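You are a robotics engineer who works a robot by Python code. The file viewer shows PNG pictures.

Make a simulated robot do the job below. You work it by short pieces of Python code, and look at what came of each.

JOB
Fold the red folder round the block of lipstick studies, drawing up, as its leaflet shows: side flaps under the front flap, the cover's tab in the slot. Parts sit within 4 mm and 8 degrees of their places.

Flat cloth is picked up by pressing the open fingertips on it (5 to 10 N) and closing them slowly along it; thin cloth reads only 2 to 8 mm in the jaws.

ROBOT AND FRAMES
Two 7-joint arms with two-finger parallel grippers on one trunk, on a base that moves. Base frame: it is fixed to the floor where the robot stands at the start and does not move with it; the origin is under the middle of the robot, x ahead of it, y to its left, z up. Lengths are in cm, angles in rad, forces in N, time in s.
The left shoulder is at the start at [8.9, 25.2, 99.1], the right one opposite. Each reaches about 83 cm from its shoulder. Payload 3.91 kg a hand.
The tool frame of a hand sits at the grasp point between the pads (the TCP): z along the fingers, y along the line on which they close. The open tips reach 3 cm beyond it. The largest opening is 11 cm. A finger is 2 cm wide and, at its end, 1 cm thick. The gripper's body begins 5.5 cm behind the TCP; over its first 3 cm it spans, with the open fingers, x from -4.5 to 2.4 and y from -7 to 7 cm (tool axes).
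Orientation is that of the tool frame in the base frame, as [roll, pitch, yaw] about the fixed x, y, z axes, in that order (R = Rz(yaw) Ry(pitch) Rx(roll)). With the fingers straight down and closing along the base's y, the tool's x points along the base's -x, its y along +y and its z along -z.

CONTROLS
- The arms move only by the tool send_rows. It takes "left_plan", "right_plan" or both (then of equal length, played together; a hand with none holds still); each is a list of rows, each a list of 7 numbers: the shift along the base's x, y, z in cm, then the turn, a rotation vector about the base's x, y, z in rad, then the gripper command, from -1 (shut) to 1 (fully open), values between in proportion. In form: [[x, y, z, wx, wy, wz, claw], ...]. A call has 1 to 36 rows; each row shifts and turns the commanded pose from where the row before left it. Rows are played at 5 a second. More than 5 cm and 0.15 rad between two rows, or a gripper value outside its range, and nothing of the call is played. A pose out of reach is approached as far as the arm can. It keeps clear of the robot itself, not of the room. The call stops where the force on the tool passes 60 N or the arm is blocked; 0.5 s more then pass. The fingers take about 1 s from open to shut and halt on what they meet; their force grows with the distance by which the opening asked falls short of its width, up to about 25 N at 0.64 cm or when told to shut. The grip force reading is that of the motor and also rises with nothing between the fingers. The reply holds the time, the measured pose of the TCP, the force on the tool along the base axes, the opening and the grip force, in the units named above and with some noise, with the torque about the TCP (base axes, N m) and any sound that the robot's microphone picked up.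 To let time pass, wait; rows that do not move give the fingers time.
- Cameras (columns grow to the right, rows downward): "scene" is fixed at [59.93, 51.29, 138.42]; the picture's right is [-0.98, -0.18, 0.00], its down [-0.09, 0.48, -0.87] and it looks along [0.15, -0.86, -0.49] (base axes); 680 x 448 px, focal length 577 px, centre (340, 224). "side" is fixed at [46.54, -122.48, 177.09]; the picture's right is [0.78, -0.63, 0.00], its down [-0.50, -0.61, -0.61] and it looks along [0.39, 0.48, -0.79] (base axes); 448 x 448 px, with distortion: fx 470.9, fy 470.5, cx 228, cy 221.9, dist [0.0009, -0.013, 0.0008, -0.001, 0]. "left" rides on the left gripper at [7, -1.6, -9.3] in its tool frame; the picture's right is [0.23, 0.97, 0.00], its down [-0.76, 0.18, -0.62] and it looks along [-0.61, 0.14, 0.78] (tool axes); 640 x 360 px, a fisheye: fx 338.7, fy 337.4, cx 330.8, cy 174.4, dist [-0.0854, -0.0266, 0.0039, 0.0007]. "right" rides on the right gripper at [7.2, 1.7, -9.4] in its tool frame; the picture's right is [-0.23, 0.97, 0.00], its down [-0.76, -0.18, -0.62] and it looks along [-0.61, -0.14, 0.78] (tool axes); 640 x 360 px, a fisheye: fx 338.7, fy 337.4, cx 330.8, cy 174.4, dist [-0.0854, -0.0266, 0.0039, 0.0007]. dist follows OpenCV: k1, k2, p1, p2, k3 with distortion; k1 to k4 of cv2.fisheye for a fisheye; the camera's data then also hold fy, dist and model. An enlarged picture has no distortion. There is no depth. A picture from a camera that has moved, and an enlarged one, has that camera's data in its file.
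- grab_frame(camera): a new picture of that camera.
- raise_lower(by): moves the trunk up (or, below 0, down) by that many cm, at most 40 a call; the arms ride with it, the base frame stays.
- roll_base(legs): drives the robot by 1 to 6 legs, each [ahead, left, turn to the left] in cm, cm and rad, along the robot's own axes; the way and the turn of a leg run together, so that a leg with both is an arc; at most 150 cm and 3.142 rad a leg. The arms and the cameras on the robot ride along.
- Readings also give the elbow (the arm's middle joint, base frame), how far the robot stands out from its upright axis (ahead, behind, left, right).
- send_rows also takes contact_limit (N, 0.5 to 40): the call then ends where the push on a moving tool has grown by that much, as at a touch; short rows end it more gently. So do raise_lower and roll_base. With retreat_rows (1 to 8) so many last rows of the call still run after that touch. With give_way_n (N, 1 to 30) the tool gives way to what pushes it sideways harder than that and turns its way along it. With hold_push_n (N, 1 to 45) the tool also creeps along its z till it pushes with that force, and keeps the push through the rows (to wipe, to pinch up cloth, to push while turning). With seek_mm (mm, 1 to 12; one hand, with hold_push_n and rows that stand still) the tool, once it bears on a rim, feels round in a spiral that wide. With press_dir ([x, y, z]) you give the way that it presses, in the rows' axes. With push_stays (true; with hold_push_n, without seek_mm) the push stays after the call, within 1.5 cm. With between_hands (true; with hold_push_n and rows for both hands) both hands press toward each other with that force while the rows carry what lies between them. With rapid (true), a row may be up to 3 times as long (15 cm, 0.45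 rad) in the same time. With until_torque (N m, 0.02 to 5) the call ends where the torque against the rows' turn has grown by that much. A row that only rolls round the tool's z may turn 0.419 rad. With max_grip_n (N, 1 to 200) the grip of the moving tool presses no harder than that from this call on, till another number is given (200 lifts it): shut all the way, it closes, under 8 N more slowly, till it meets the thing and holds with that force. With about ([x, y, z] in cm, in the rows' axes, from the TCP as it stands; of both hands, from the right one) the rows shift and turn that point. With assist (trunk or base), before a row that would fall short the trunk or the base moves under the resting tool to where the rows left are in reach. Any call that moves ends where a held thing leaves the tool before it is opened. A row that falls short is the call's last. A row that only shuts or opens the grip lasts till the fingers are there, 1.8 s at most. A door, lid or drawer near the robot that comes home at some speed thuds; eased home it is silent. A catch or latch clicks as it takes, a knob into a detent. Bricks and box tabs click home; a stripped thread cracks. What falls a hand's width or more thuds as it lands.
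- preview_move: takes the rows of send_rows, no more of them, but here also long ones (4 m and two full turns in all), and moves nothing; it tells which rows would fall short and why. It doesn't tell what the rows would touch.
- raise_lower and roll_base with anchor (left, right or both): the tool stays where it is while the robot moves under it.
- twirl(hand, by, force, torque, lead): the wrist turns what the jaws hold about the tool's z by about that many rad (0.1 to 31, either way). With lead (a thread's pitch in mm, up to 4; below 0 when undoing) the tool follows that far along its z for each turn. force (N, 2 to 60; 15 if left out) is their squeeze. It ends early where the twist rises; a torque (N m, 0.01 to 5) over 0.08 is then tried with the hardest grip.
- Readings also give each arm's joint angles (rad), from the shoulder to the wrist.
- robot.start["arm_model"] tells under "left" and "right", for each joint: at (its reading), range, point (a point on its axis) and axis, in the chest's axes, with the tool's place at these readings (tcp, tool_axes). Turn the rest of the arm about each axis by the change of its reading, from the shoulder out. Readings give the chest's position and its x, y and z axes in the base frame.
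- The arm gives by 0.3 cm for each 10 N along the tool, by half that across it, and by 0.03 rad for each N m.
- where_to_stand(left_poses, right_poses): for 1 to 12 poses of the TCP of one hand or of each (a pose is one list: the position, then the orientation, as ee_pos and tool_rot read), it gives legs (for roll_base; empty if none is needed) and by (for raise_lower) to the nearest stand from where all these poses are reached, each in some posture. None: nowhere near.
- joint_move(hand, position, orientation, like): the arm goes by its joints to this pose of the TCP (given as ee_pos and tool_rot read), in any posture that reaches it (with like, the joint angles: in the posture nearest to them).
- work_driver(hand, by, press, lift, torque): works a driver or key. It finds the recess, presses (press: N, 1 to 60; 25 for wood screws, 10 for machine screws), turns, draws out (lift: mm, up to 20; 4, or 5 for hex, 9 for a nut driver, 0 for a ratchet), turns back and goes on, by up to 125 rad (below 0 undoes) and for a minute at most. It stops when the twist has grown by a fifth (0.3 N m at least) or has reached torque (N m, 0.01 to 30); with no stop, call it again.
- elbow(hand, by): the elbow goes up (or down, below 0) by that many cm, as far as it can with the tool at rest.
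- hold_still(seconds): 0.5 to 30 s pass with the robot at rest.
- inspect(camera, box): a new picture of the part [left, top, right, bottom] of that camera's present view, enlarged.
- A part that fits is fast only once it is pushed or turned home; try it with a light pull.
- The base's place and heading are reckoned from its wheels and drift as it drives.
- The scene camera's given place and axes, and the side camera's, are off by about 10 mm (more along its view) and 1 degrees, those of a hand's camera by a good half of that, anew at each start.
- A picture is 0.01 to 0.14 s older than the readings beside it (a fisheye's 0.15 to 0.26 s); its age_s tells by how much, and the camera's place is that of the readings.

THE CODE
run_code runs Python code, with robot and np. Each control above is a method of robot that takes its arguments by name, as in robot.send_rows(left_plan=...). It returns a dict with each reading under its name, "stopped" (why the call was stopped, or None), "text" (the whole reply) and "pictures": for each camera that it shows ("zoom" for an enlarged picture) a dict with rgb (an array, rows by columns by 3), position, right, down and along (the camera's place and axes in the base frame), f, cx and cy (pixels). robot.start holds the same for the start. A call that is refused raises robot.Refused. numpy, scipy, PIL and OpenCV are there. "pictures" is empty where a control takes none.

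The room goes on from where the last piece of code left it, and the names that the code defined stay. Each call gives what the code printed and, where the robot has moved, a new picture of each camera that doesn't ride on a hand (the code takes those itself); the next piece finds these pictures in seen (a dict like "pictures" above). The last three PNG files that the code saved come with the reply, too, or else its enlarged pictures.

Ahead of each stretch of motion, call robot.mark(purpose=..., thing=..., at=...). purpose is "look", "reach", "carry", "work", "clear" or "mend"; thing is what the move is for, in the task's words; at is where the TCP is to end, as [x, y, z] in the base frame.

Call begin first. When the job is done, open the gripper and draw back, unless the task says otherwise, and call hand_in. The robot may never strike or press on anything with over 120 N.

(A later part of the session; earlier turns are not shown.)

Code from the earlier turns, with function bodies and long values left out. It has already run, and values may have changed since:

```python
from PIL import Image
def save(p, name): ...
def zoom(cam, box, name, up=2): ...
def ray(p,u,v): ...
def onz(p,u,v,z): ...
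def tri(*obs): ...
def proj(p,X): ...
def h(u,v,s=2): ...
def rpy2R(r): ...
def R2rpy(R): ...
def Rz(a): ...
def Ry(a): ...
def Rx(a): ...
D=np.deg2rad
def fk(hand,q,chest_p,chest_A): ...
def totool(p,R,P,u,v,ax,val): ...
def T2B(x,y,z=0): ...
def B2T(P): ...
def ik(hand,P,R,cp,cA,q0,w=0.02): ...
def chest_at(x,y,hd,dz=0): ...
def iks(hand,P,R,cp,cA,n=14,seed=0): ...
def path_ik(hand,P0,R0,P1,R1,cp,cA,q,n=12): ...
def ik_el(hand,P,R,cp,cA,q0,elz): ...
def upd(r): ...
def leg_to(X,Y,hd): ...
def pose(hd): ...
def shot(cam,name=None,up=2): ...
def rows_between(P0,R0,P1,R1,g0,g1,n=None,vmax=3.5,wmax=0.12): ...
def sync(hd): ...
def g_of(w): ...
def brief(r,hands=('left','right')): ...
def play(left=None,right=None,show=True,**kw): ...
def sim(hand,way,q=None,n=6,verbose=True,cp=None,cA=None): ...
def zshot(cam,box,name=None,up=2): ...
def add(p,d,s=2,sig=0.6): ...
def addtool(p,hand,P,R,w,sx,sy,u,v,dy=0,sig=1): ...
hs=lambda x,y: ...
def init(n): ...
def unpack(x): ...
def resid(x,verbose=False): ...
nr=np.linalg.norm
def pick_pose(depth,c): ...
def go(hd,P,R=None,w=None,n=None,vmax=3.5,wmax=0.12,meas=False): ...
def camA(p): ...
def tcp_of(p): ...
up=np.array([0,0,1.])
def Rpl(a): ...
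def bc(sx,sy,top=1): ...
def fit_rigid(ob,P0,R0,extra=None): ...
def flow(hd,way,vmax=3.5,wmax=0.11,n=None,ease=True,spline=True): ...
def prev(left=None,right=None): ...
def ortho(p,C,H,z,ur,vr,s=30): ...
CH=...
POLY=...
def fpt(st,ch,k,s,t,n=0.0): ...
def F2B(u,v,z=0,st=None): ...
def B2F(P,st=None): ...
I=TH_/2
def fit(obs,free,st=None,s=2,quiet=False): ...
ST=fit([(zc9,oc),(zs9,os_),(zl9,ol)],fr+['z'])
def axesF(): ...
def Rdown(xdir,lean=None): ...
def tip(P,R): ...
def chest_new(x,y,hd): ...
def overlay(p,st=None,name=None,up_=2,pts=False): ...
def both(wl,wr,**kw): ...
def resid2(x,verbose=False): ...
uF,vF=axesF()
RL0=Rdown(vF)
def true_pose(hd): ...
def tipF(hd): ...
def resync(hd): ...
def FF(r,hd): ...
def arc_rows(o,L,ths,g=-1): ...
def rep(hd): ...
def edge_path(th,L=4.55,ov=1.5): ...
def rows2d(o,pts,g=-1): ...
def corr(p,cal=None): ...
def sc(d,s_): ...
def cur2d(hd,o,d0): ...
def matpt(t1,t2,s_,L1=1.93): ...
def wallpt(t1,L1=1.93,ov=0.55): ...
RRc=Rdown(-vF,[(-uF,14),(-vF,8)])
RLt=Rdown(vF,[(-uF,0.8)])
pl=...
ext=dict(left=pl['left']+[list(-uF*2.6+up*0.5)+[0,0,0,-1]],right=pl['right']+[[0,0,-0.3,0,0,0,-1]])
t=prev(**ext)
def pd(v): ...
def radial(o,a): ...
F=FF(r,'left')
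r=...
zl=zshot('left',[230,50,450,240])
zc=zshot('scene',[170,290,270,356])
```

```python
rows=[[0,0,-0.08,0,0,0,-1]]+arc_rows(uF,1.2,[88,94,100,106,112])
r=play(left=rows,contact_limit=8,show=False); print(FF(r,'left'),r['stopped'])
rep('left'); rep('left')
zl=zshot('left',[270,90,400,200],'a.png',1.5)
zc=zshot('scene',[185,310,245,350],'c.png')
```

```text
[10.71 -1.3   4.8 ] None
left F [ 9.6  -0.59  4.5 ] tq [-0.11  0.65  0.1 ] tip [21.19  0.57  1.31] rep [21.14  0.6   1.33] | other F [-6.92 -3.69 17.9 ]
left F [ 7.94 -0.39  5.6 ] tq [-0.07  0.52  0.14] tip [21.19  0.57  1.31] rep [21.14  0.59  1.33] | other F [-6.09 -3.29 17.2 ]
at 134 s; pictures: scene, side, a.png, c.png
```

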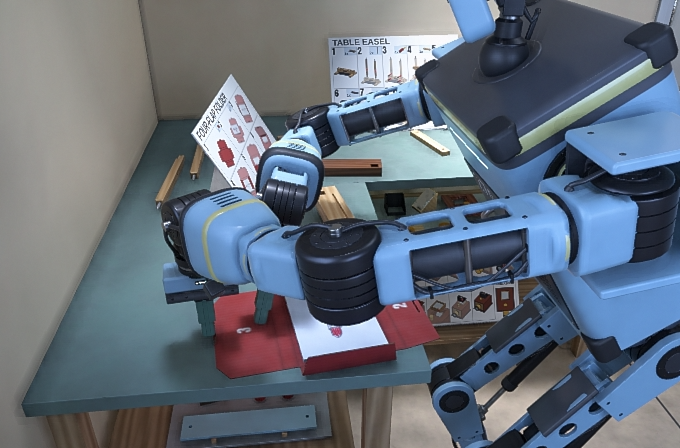

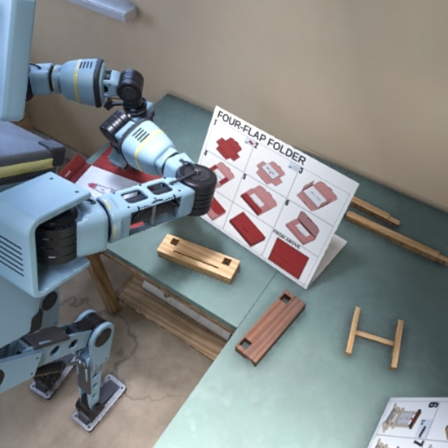

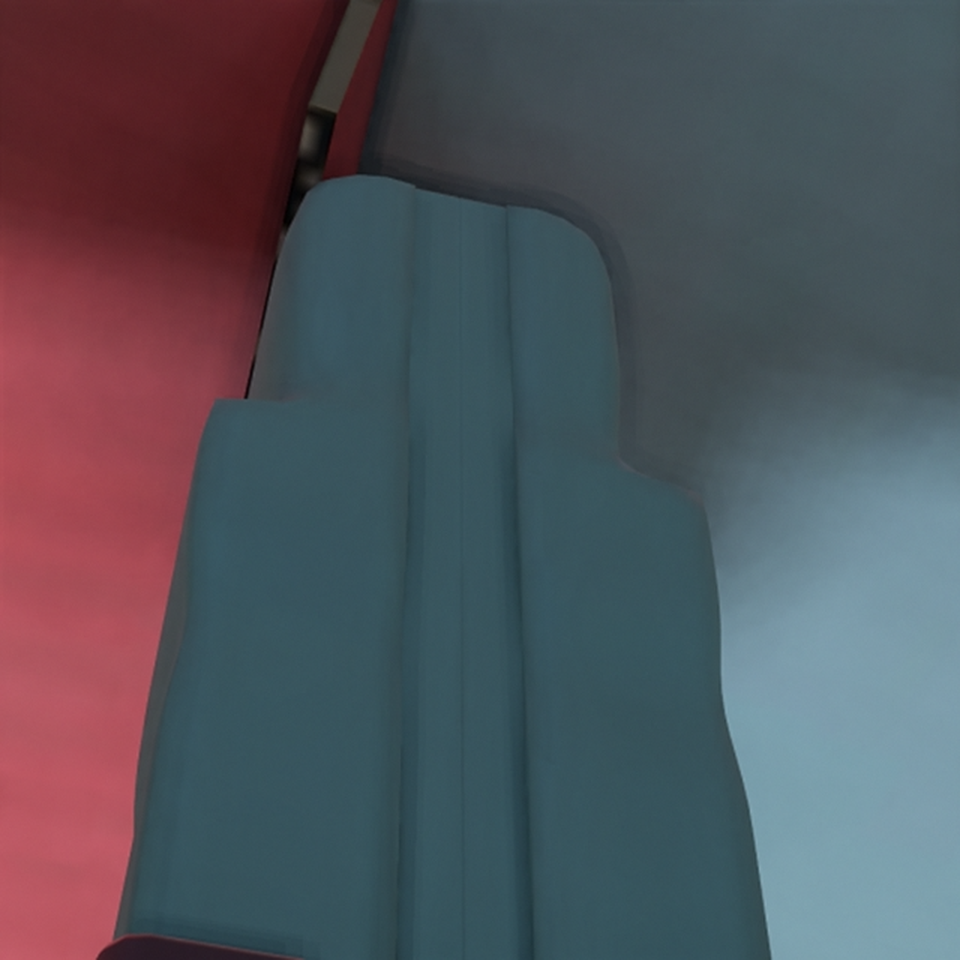

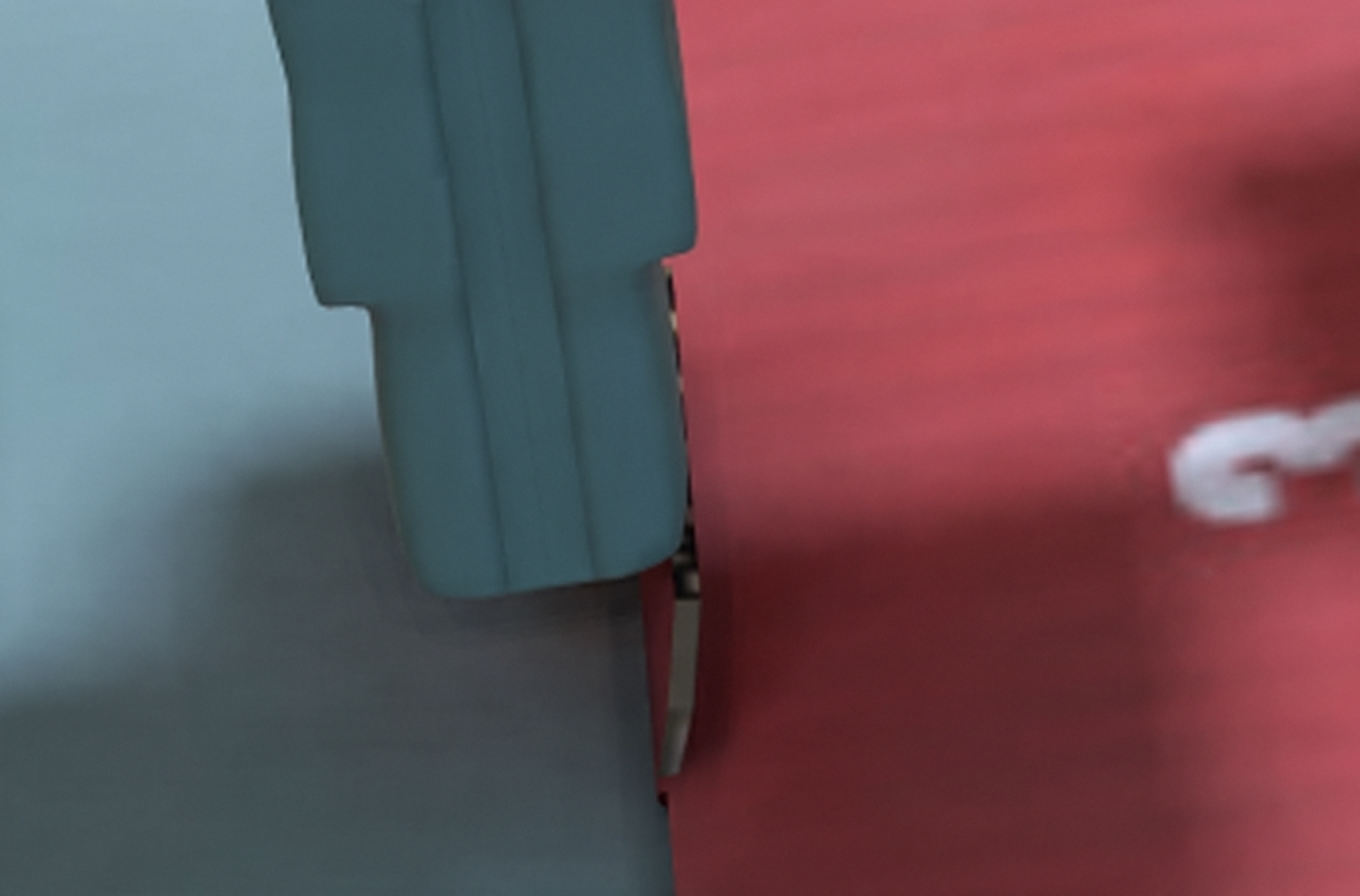

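```python
robot.mark(purpose='mend',thing='cover',at=list(pose('right')[0]))
P,R=pose('right'); ab=R@np.array([1,1,3.0])
w=(np.cross(up,-uF)*D(11)+np.cross(up,-vF)*D(4))/4
r=play(right=[[0,0,0]+list(w)+[-1]]*4+[[0,0,0,0,0,0,-1]]*2,about=pd(ab),hold_push_n=18,press_dir=[0,0,-1],push_stays=True)
rep('left'); rep('left'); print(tipF('right'))
zl=zshot('left',[230,50,450,240]); overlay(zl,dict(ST,C3=110),name='a.png',up_=1.5)
zc=zshot('scene',[185,310,245,350],'c.png')
```

```text
t 135.5 stopped=None
 right P[ 86.36 -25.5   77.2 ] T[25.64 55.21 77.2 ] rpy[-2.689, 0.203, -1.113] F[-0.4, -2.7, 17.3] tq[-0.1, -0.07, -0.01] w0.01 gf18.8
    q[ 1.71  0.47 -1.51  1.95  0.77 -1.3  -0.14] elbowT[13.07 20.19 94.69] 
right joints allow a turn about the tool's z of: [4.189, -3.665] chest [43.83, -36.96, 107.91]
left F [0.43 1.45 3.1 ] tq [ 0.07  0.06 -0.04] tip [20.88  0.59  1.14] rep [20.85  0.52  1.19] | other F [-2.04 -2.59 17.5 ]
left F [-0.49  1.1   3.5 ] tq [ 0.01  0.03 -0.05] tip [20.88  0.59  1.14] rep [20.85  0.52  1.19] | other F [-0.62 -1.37 17.8 ]
[12.47 -1.61  0.47]
at 137 s; pictures: scene, side, a.png, c.png
```

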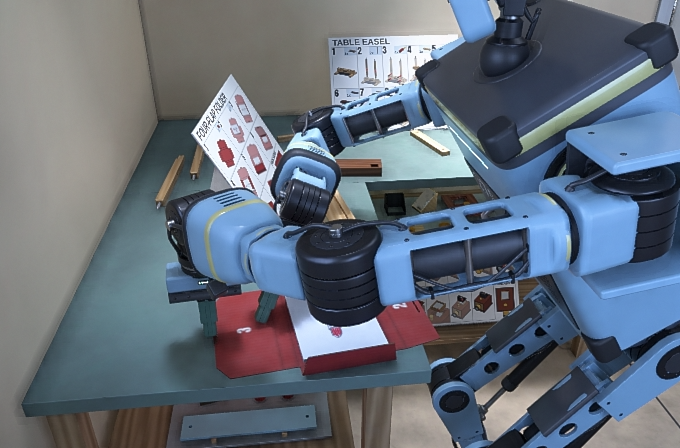

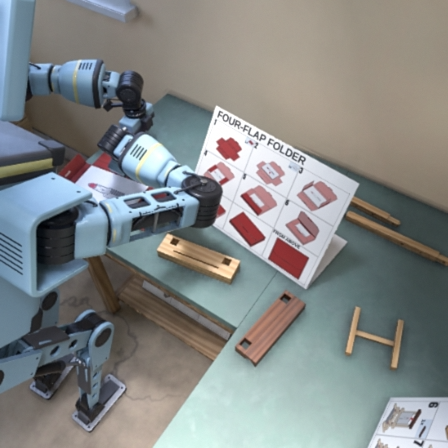

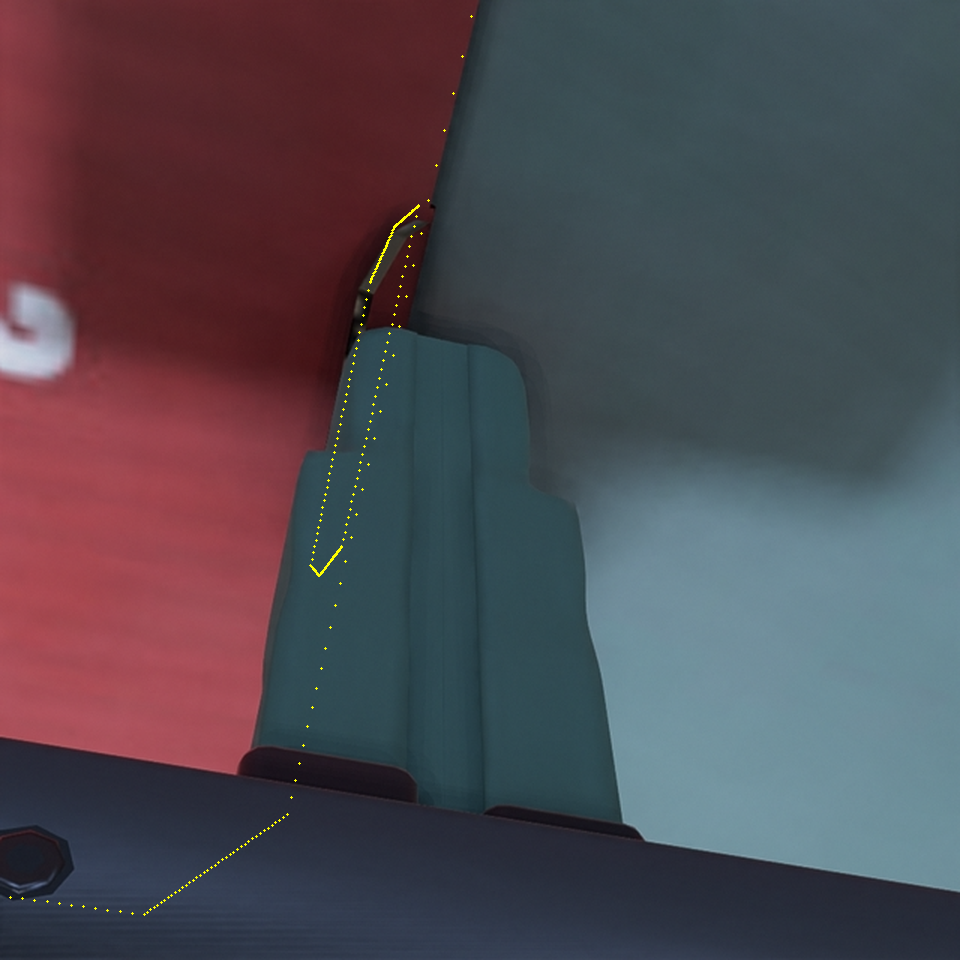

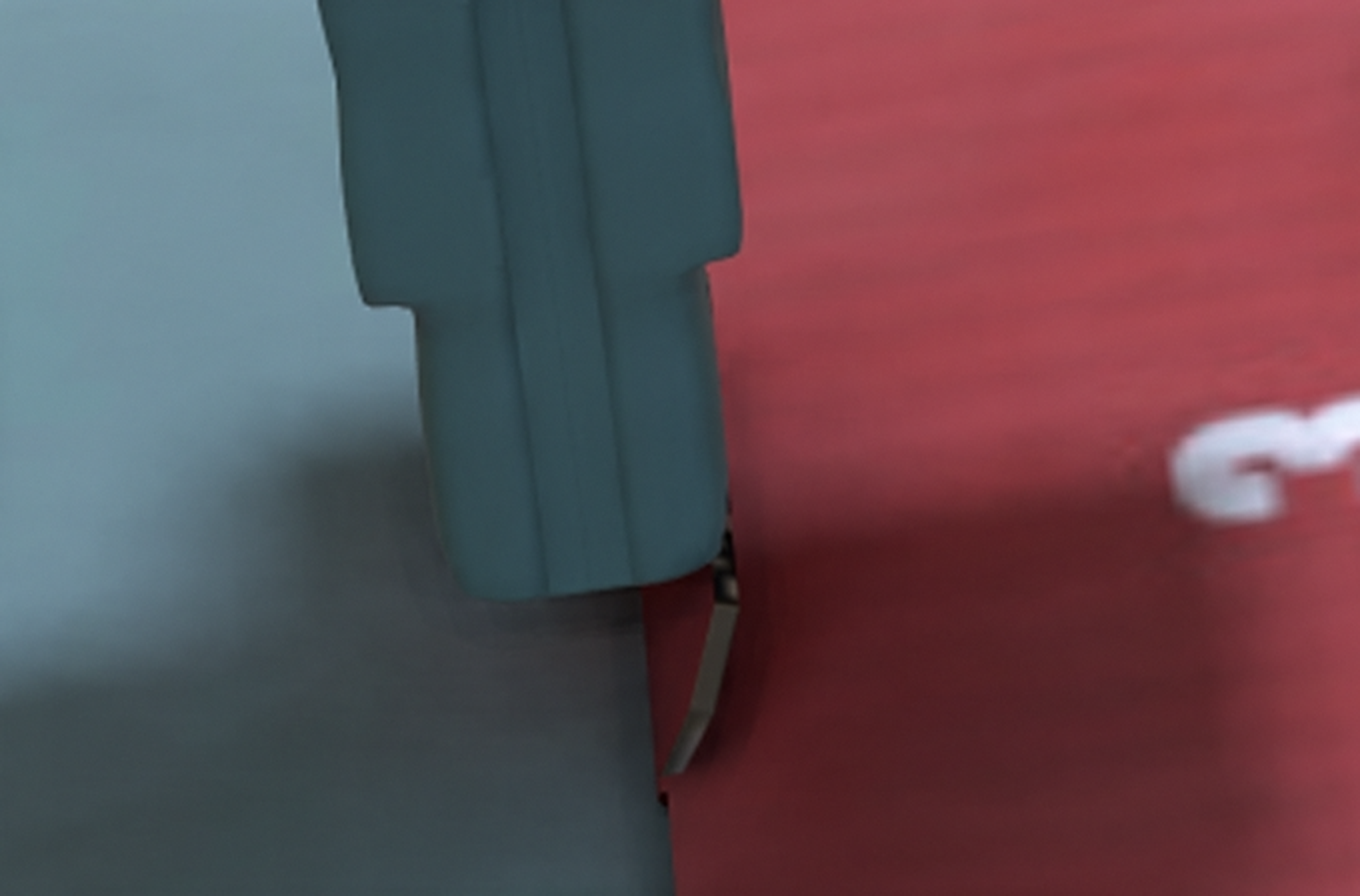

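```python
robot.mark(purpose='work',thing="cover's tab",at=list(tip(F2B(20.3,0.5,0.8),RL0)))
def corner(t,L=1.25): return np.array([L*np.cos(D(t))+I*np.sin(D(t)),L*np.sin(D(t))-I*np.cos(D(t))])
pts=[corner(t)+[0,0.06*(t-113)/32] for t in[113,121,129,137,145]]
r=play(left=rows2d(uF,pts),contact_limit=6,show=False); print(r['stopped'])
rep('left')
zl=zshot('left',[250,70,410,210],'a.png',2)
zc=zshot('scene',[185,310,245,350],'c.png')
CH['C'][2][2]=1.25; POLY['C'][2]=[(0,2.48),(0.72,2.48),(1.25,1.92),(1.25,-1.92),(0.72,-2.48),(0,-2.48)]
```

```text
None
left F [ 0.96 -0.54  1.5 ] tq [ 0.02 -0.01 -0.02] tip [20.33  0.51  0.78] rep [20.38  0.57  0.8 ] | other F [-1.92 -2.32 17.6 ]
at 138 s; pictures: scene, side, a.png, c.png
```

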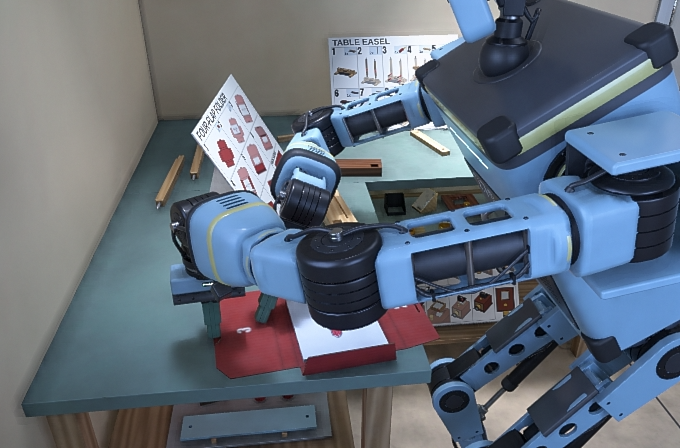

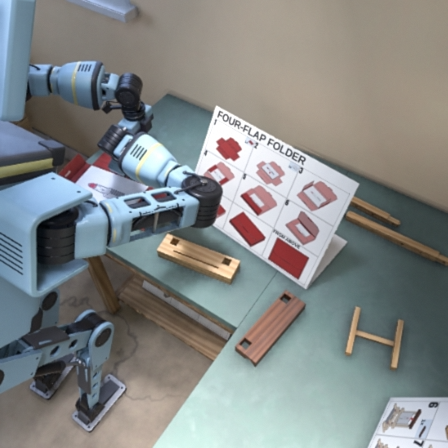

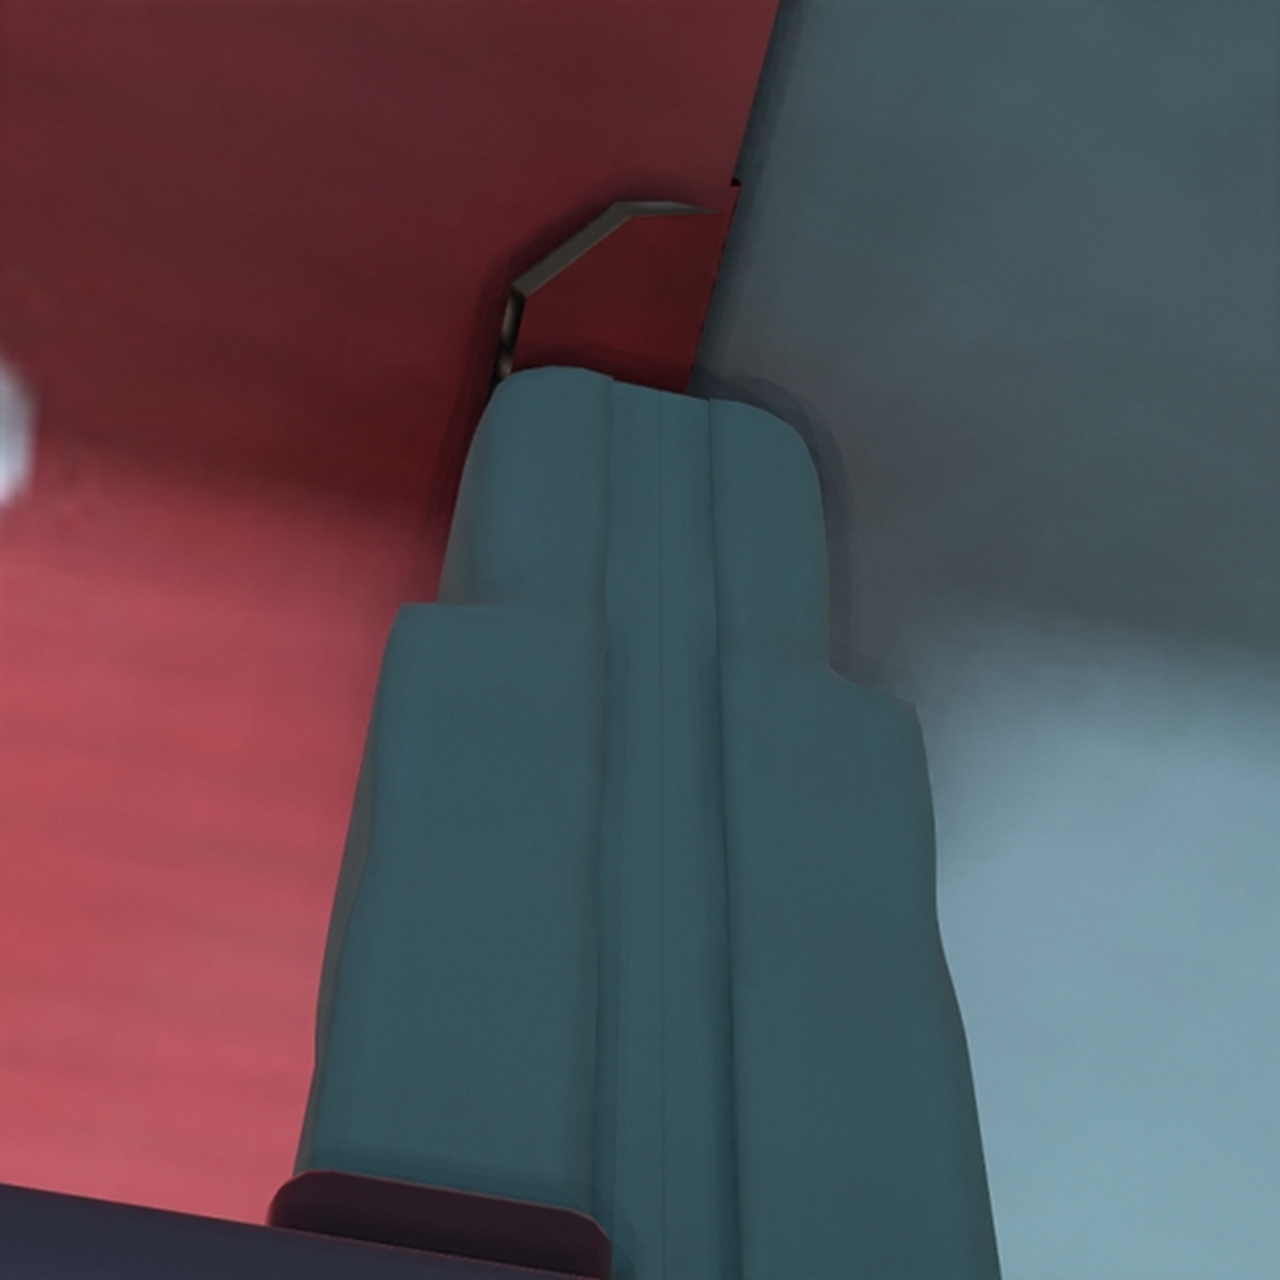

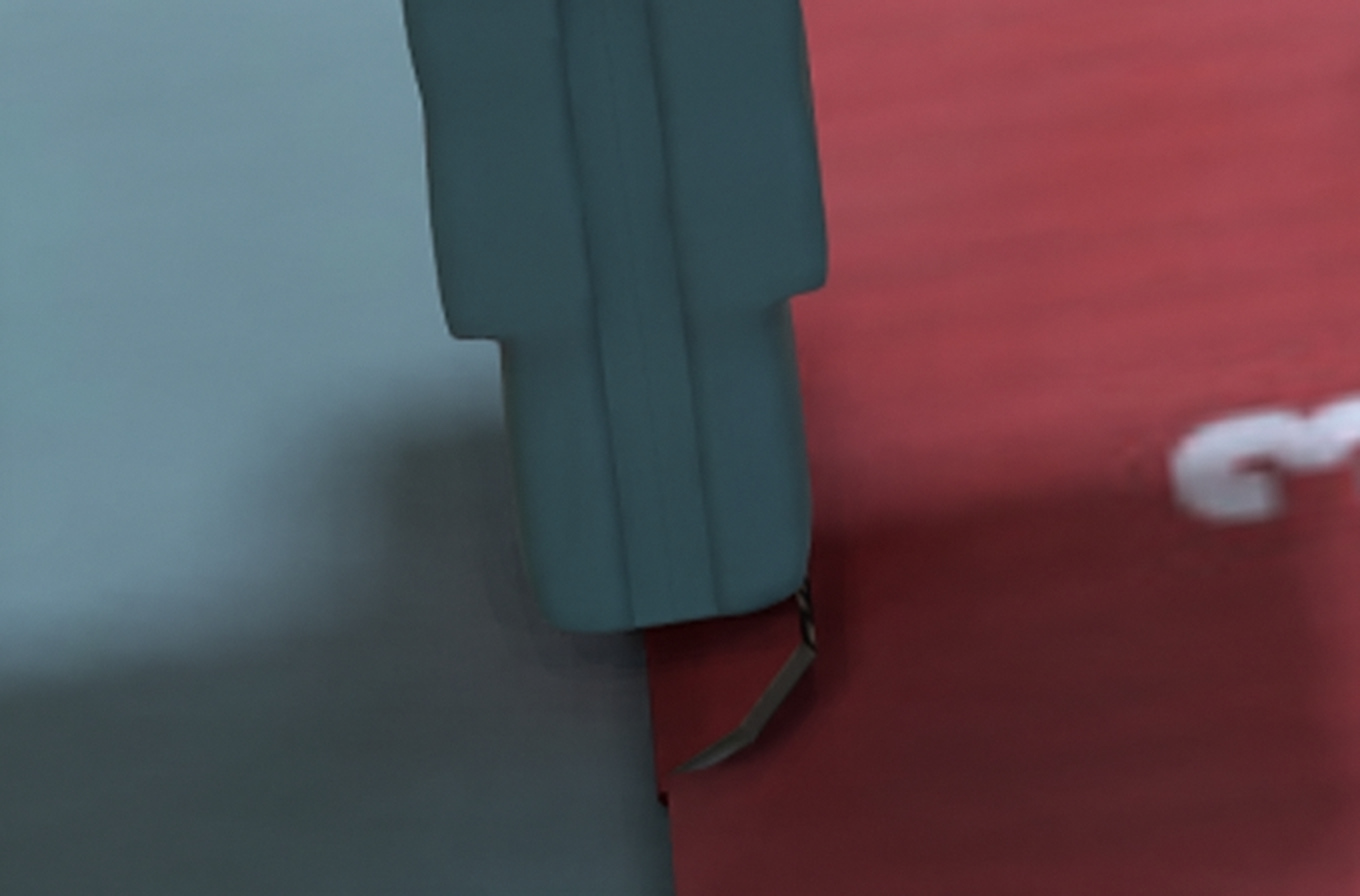

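```python
def tabfit(pairs,a0):
    for p,d in pairs:
        fit([(p,d)],['x','y','C3'],dict(ST,C3=a0))
tabfit([(zl,{('C',3,1.25,1.92,-I):(525,297),('C',3,1.25,1.92,I):(511,287),('C',3,0.72,2.48,-I):(636,217),('C',3,0,2.48,0):(726,211)}),
(zc,{('C',3,1.25,1.92,-I):(802,642),('C',3,1.25,1.92,I):(817,652),('C',3,0.72,2.48,-I):(738,729),('C',3,0,2.48,0):(668,773)})],143)
r=play(left=rows2d(uF,[(0,0),(0.35,0.3),(0.9,0.6),(1.6,0.75),(2.0,0.7)]),show=False)
rep('left')
zl=zshot('left',[250,70,410,210],'a.png',2)
zc=zshot('scene',[185,310,245,350],'c.png')
```

```text
rms 2.02 max 5.1 {'x': 75.35, 'y': -28.26, 'C3': 156.49} T [14.3  55.79 74.04]
rms 2.00 max 3.3 {'x': 75.16, 'y': -28.18, 'C3': 154.48} T [14.15 55.93 74.04]
left F [ 1.04 -0.14 -0.4 ] tq [-0.01  0.    0.01] tip [22.52  0.41  1.35] rep [22.59  0.37  1.29] | other F [-2.34 -1.8  18.  ]
at 141 s; pictures: scene, side, a.png, c.png
```

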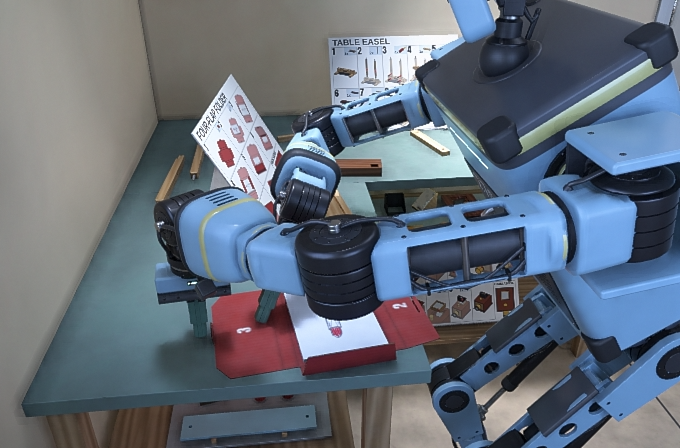

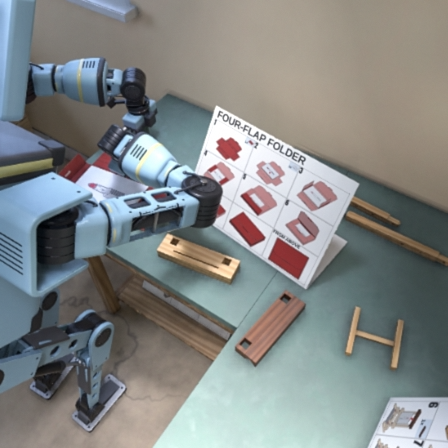

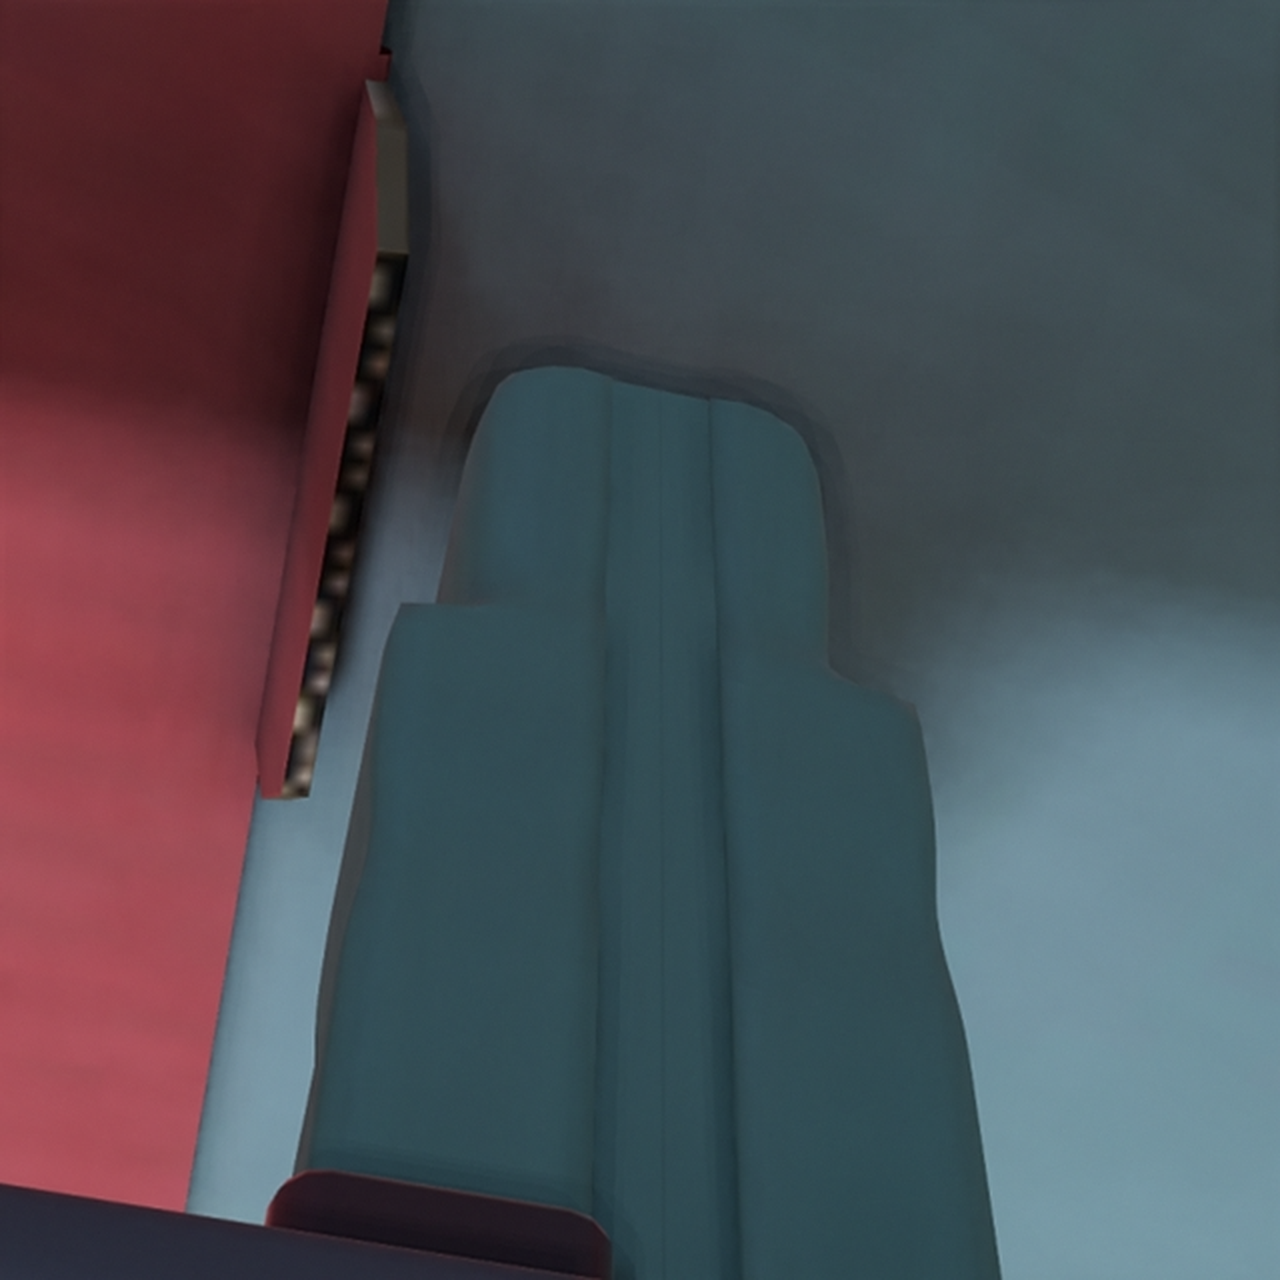

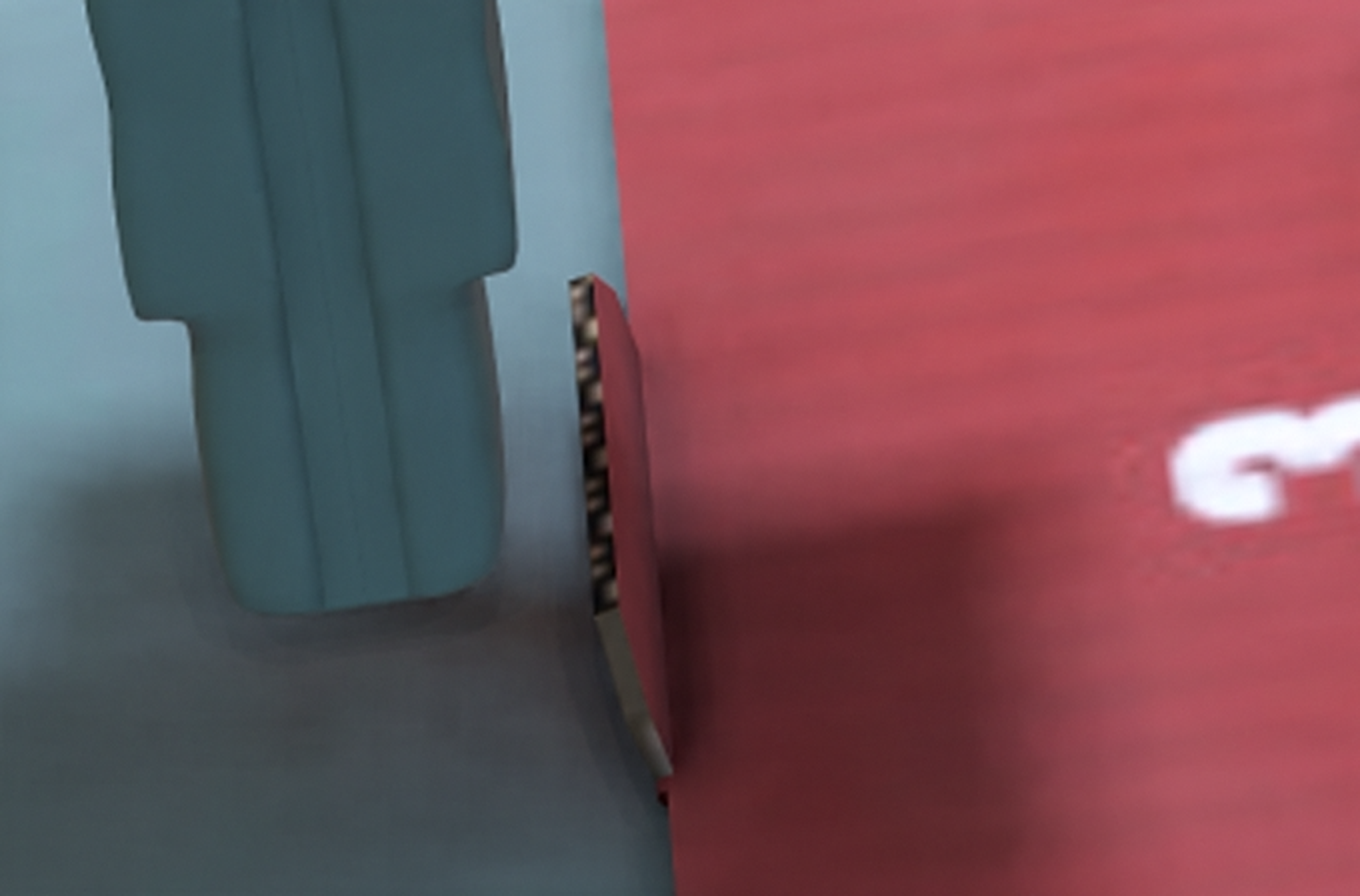

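```python
import inspect as _ins
print(CH); print(POLY)
zl=zshot('left',[250,70,410,210],None)
zc=zshot('scene',[185,310,245,350],None)
for a in (70,):
    im1=overlay(zl,dict(ST,C3=a)); im2=overlay(zc,dict(ST,C3=a))
Image.fromarray(im1).save('a.png'); Image.fromarray(im2).save('b.png')
zs=zshot('scene',[150,240,450,440],'c.png',up=1.5)
print(im1.shape,im2.shape)
print(tipF('left'),tipF('right'))
```

```text
{'L': (array([0., 1., 0.]), 11.0, [1.93, 4.55]), 'R': (array([ 0., -1.,  0.]), 11.0, [1.93, 4.55]), 'F': (array([-1.,  0.,  0.]), 7.77, [2.2, 6.33]), 'C': (array([1., 0., 0.]), 7.77, [2.5, 10.22, 1.25])}
{'L': [[(0, 7.62), (1.93, 7.62), (1.93, -7.62), (0, -7.62)], [(0, 7.58), (4.55, 6.85), (4.55, -6.85), (0, -7.58)]], 'F': [[(0, 11), (2.2, 11), (2.2, -11), (0, -11)], [(0, 11), (6.33, 9.97), (6.33, -9.97), (0, -11)]], 'C': [[(0, 11), (2.5, 11), (2.5, -11), (0, -11)], [(0, 11), (8.15, 11), (10.22, 7.92), (10.22, -7.92), (8.15, -11), (0, -11)], [(0, 2.48), (0.72, 2.48), (1.25, 1.92), (1.25, -1.92), (0.72, -2.48), (0, -2.48)]], 'R': [[(0, 7.62), (1.93, 7.62), (1.93, -7.62), (0, -7.62)], [(0, 7.58), (4.55, 6.85), (4.55, -6.85), (0, -7.58)]]}
(1280, 1280, 3) (896, 1360, 3)
[22.52  0.41  1.35] [12.48 -1.6   0.46]
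at 141 s; pictures: a.png, b.png, c.png
```

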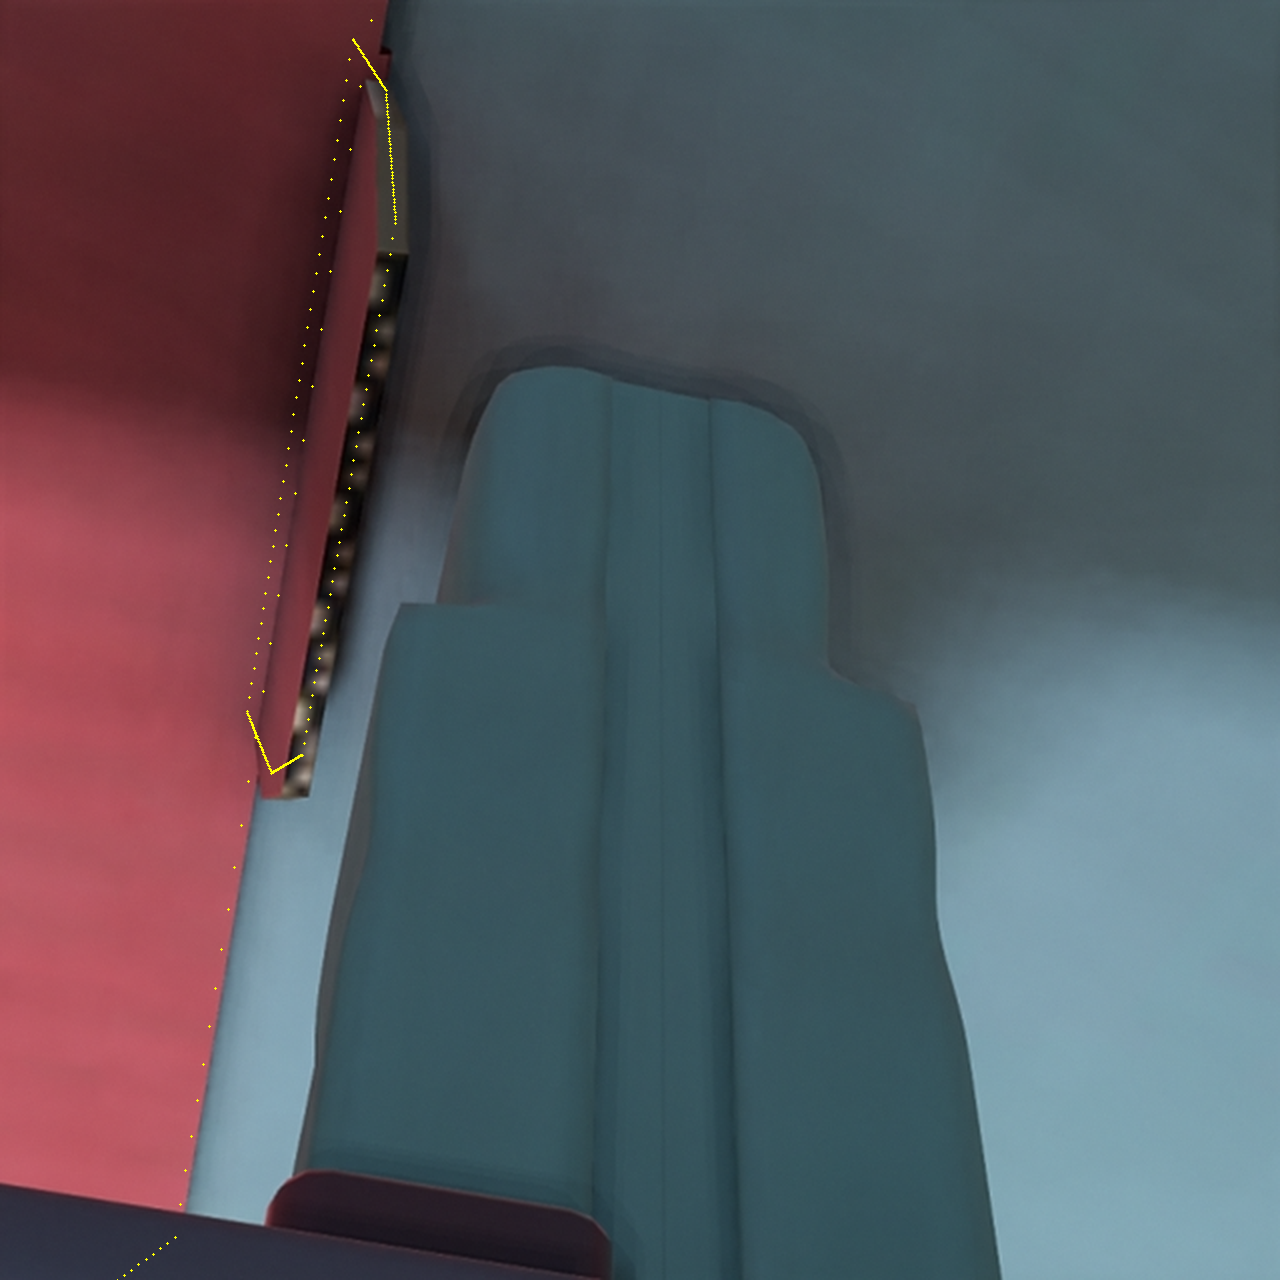

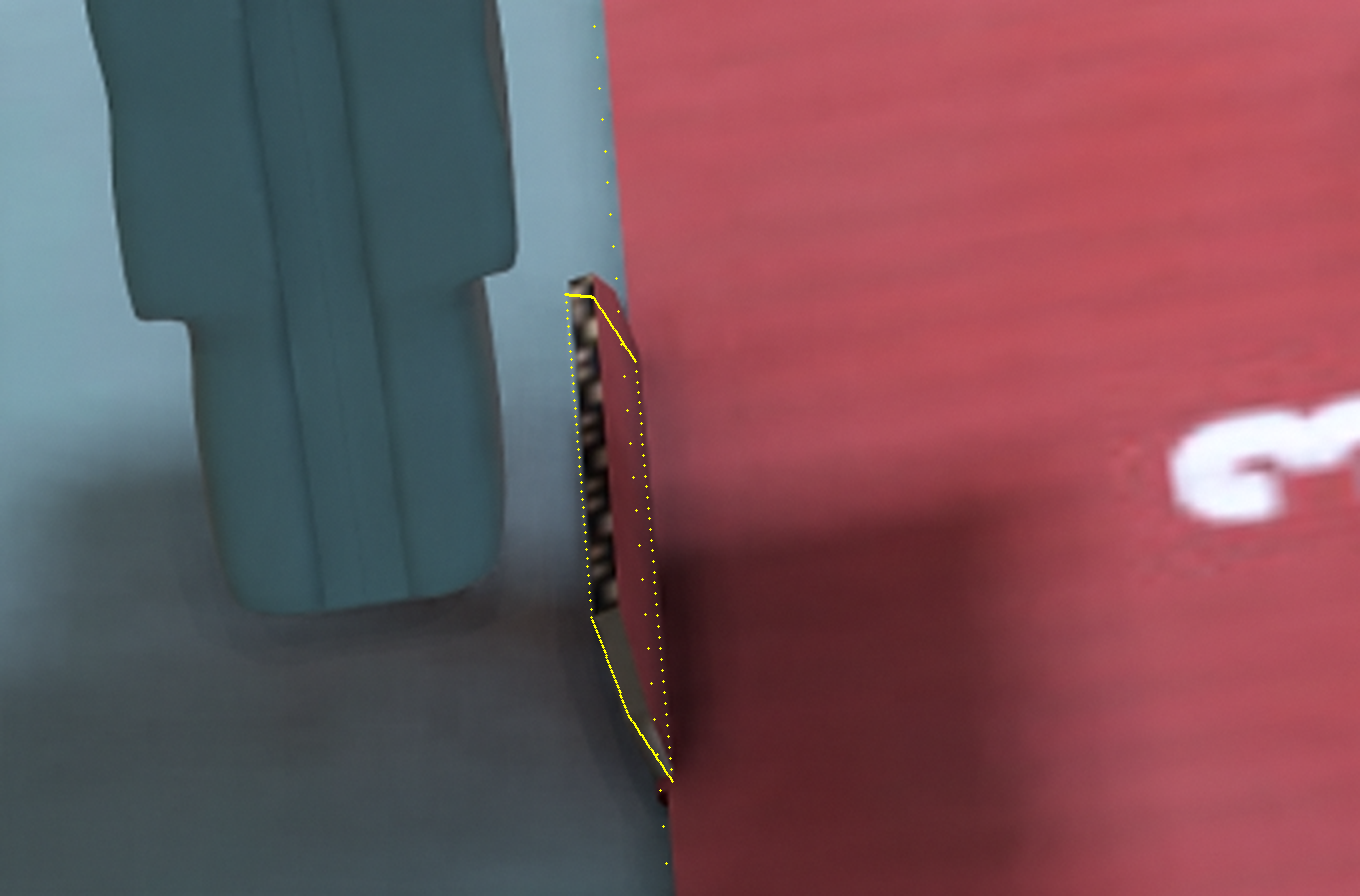

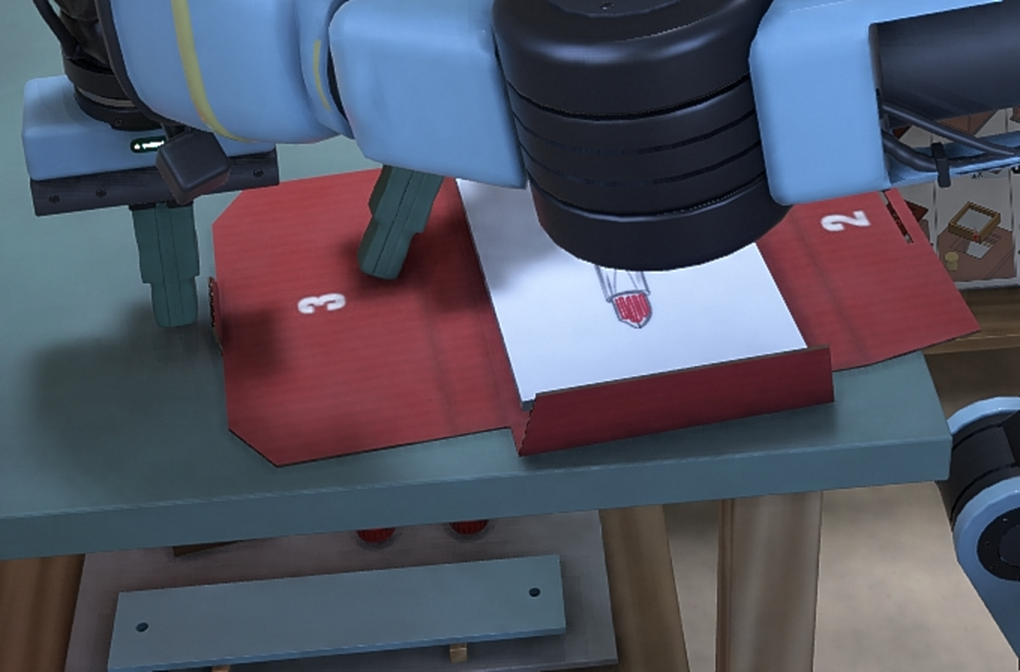

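```python
dl={('C',3,1.25,1.92,-I):(408,253),('C',3,1.25,1.92,I):(378,252),('C',3,1.25,-1.92,-I):(309,796),('C',3,1.25,-1.92,I):(282,793),('C',3,0,2.48,I):(366,80),('C',3,0.72,2.48,I):(376,112),('C',3,0.72,2.48,-I):(405,128)}
dc={('C',3,1.25,1.92,-I):(595,614),('C',3,1.25,1.92,I):(620,608),('C',3,1.25,-1.92,-I):(569,282),('C',3,1.25,-1.92,I):(592,275),('C',3,0.72,2.48,-I):(628,712),('C',3,0,2.48,-I):(666,778)}
tabfit([(zl,dl),(zc,dc)],75)
zl2=zshot('left',[275,70,315,110],'a.png',up=1.5)
zc2=zshot('scene',[205,335,225,348],'b.png',up=1.5)
```

```text
rms 3.56 max 7.7 {'x': 75.35, 'y': -28.21, 'C3': 79.5} T [14.32 55.84 74.04]
rms 1.57 max 3.6 {'x': 75.09, 'y': -28.23, 'C3': 73.36} T [14.06 55.9  74.04]
at 141 s; pictures: a.png, b.png
```

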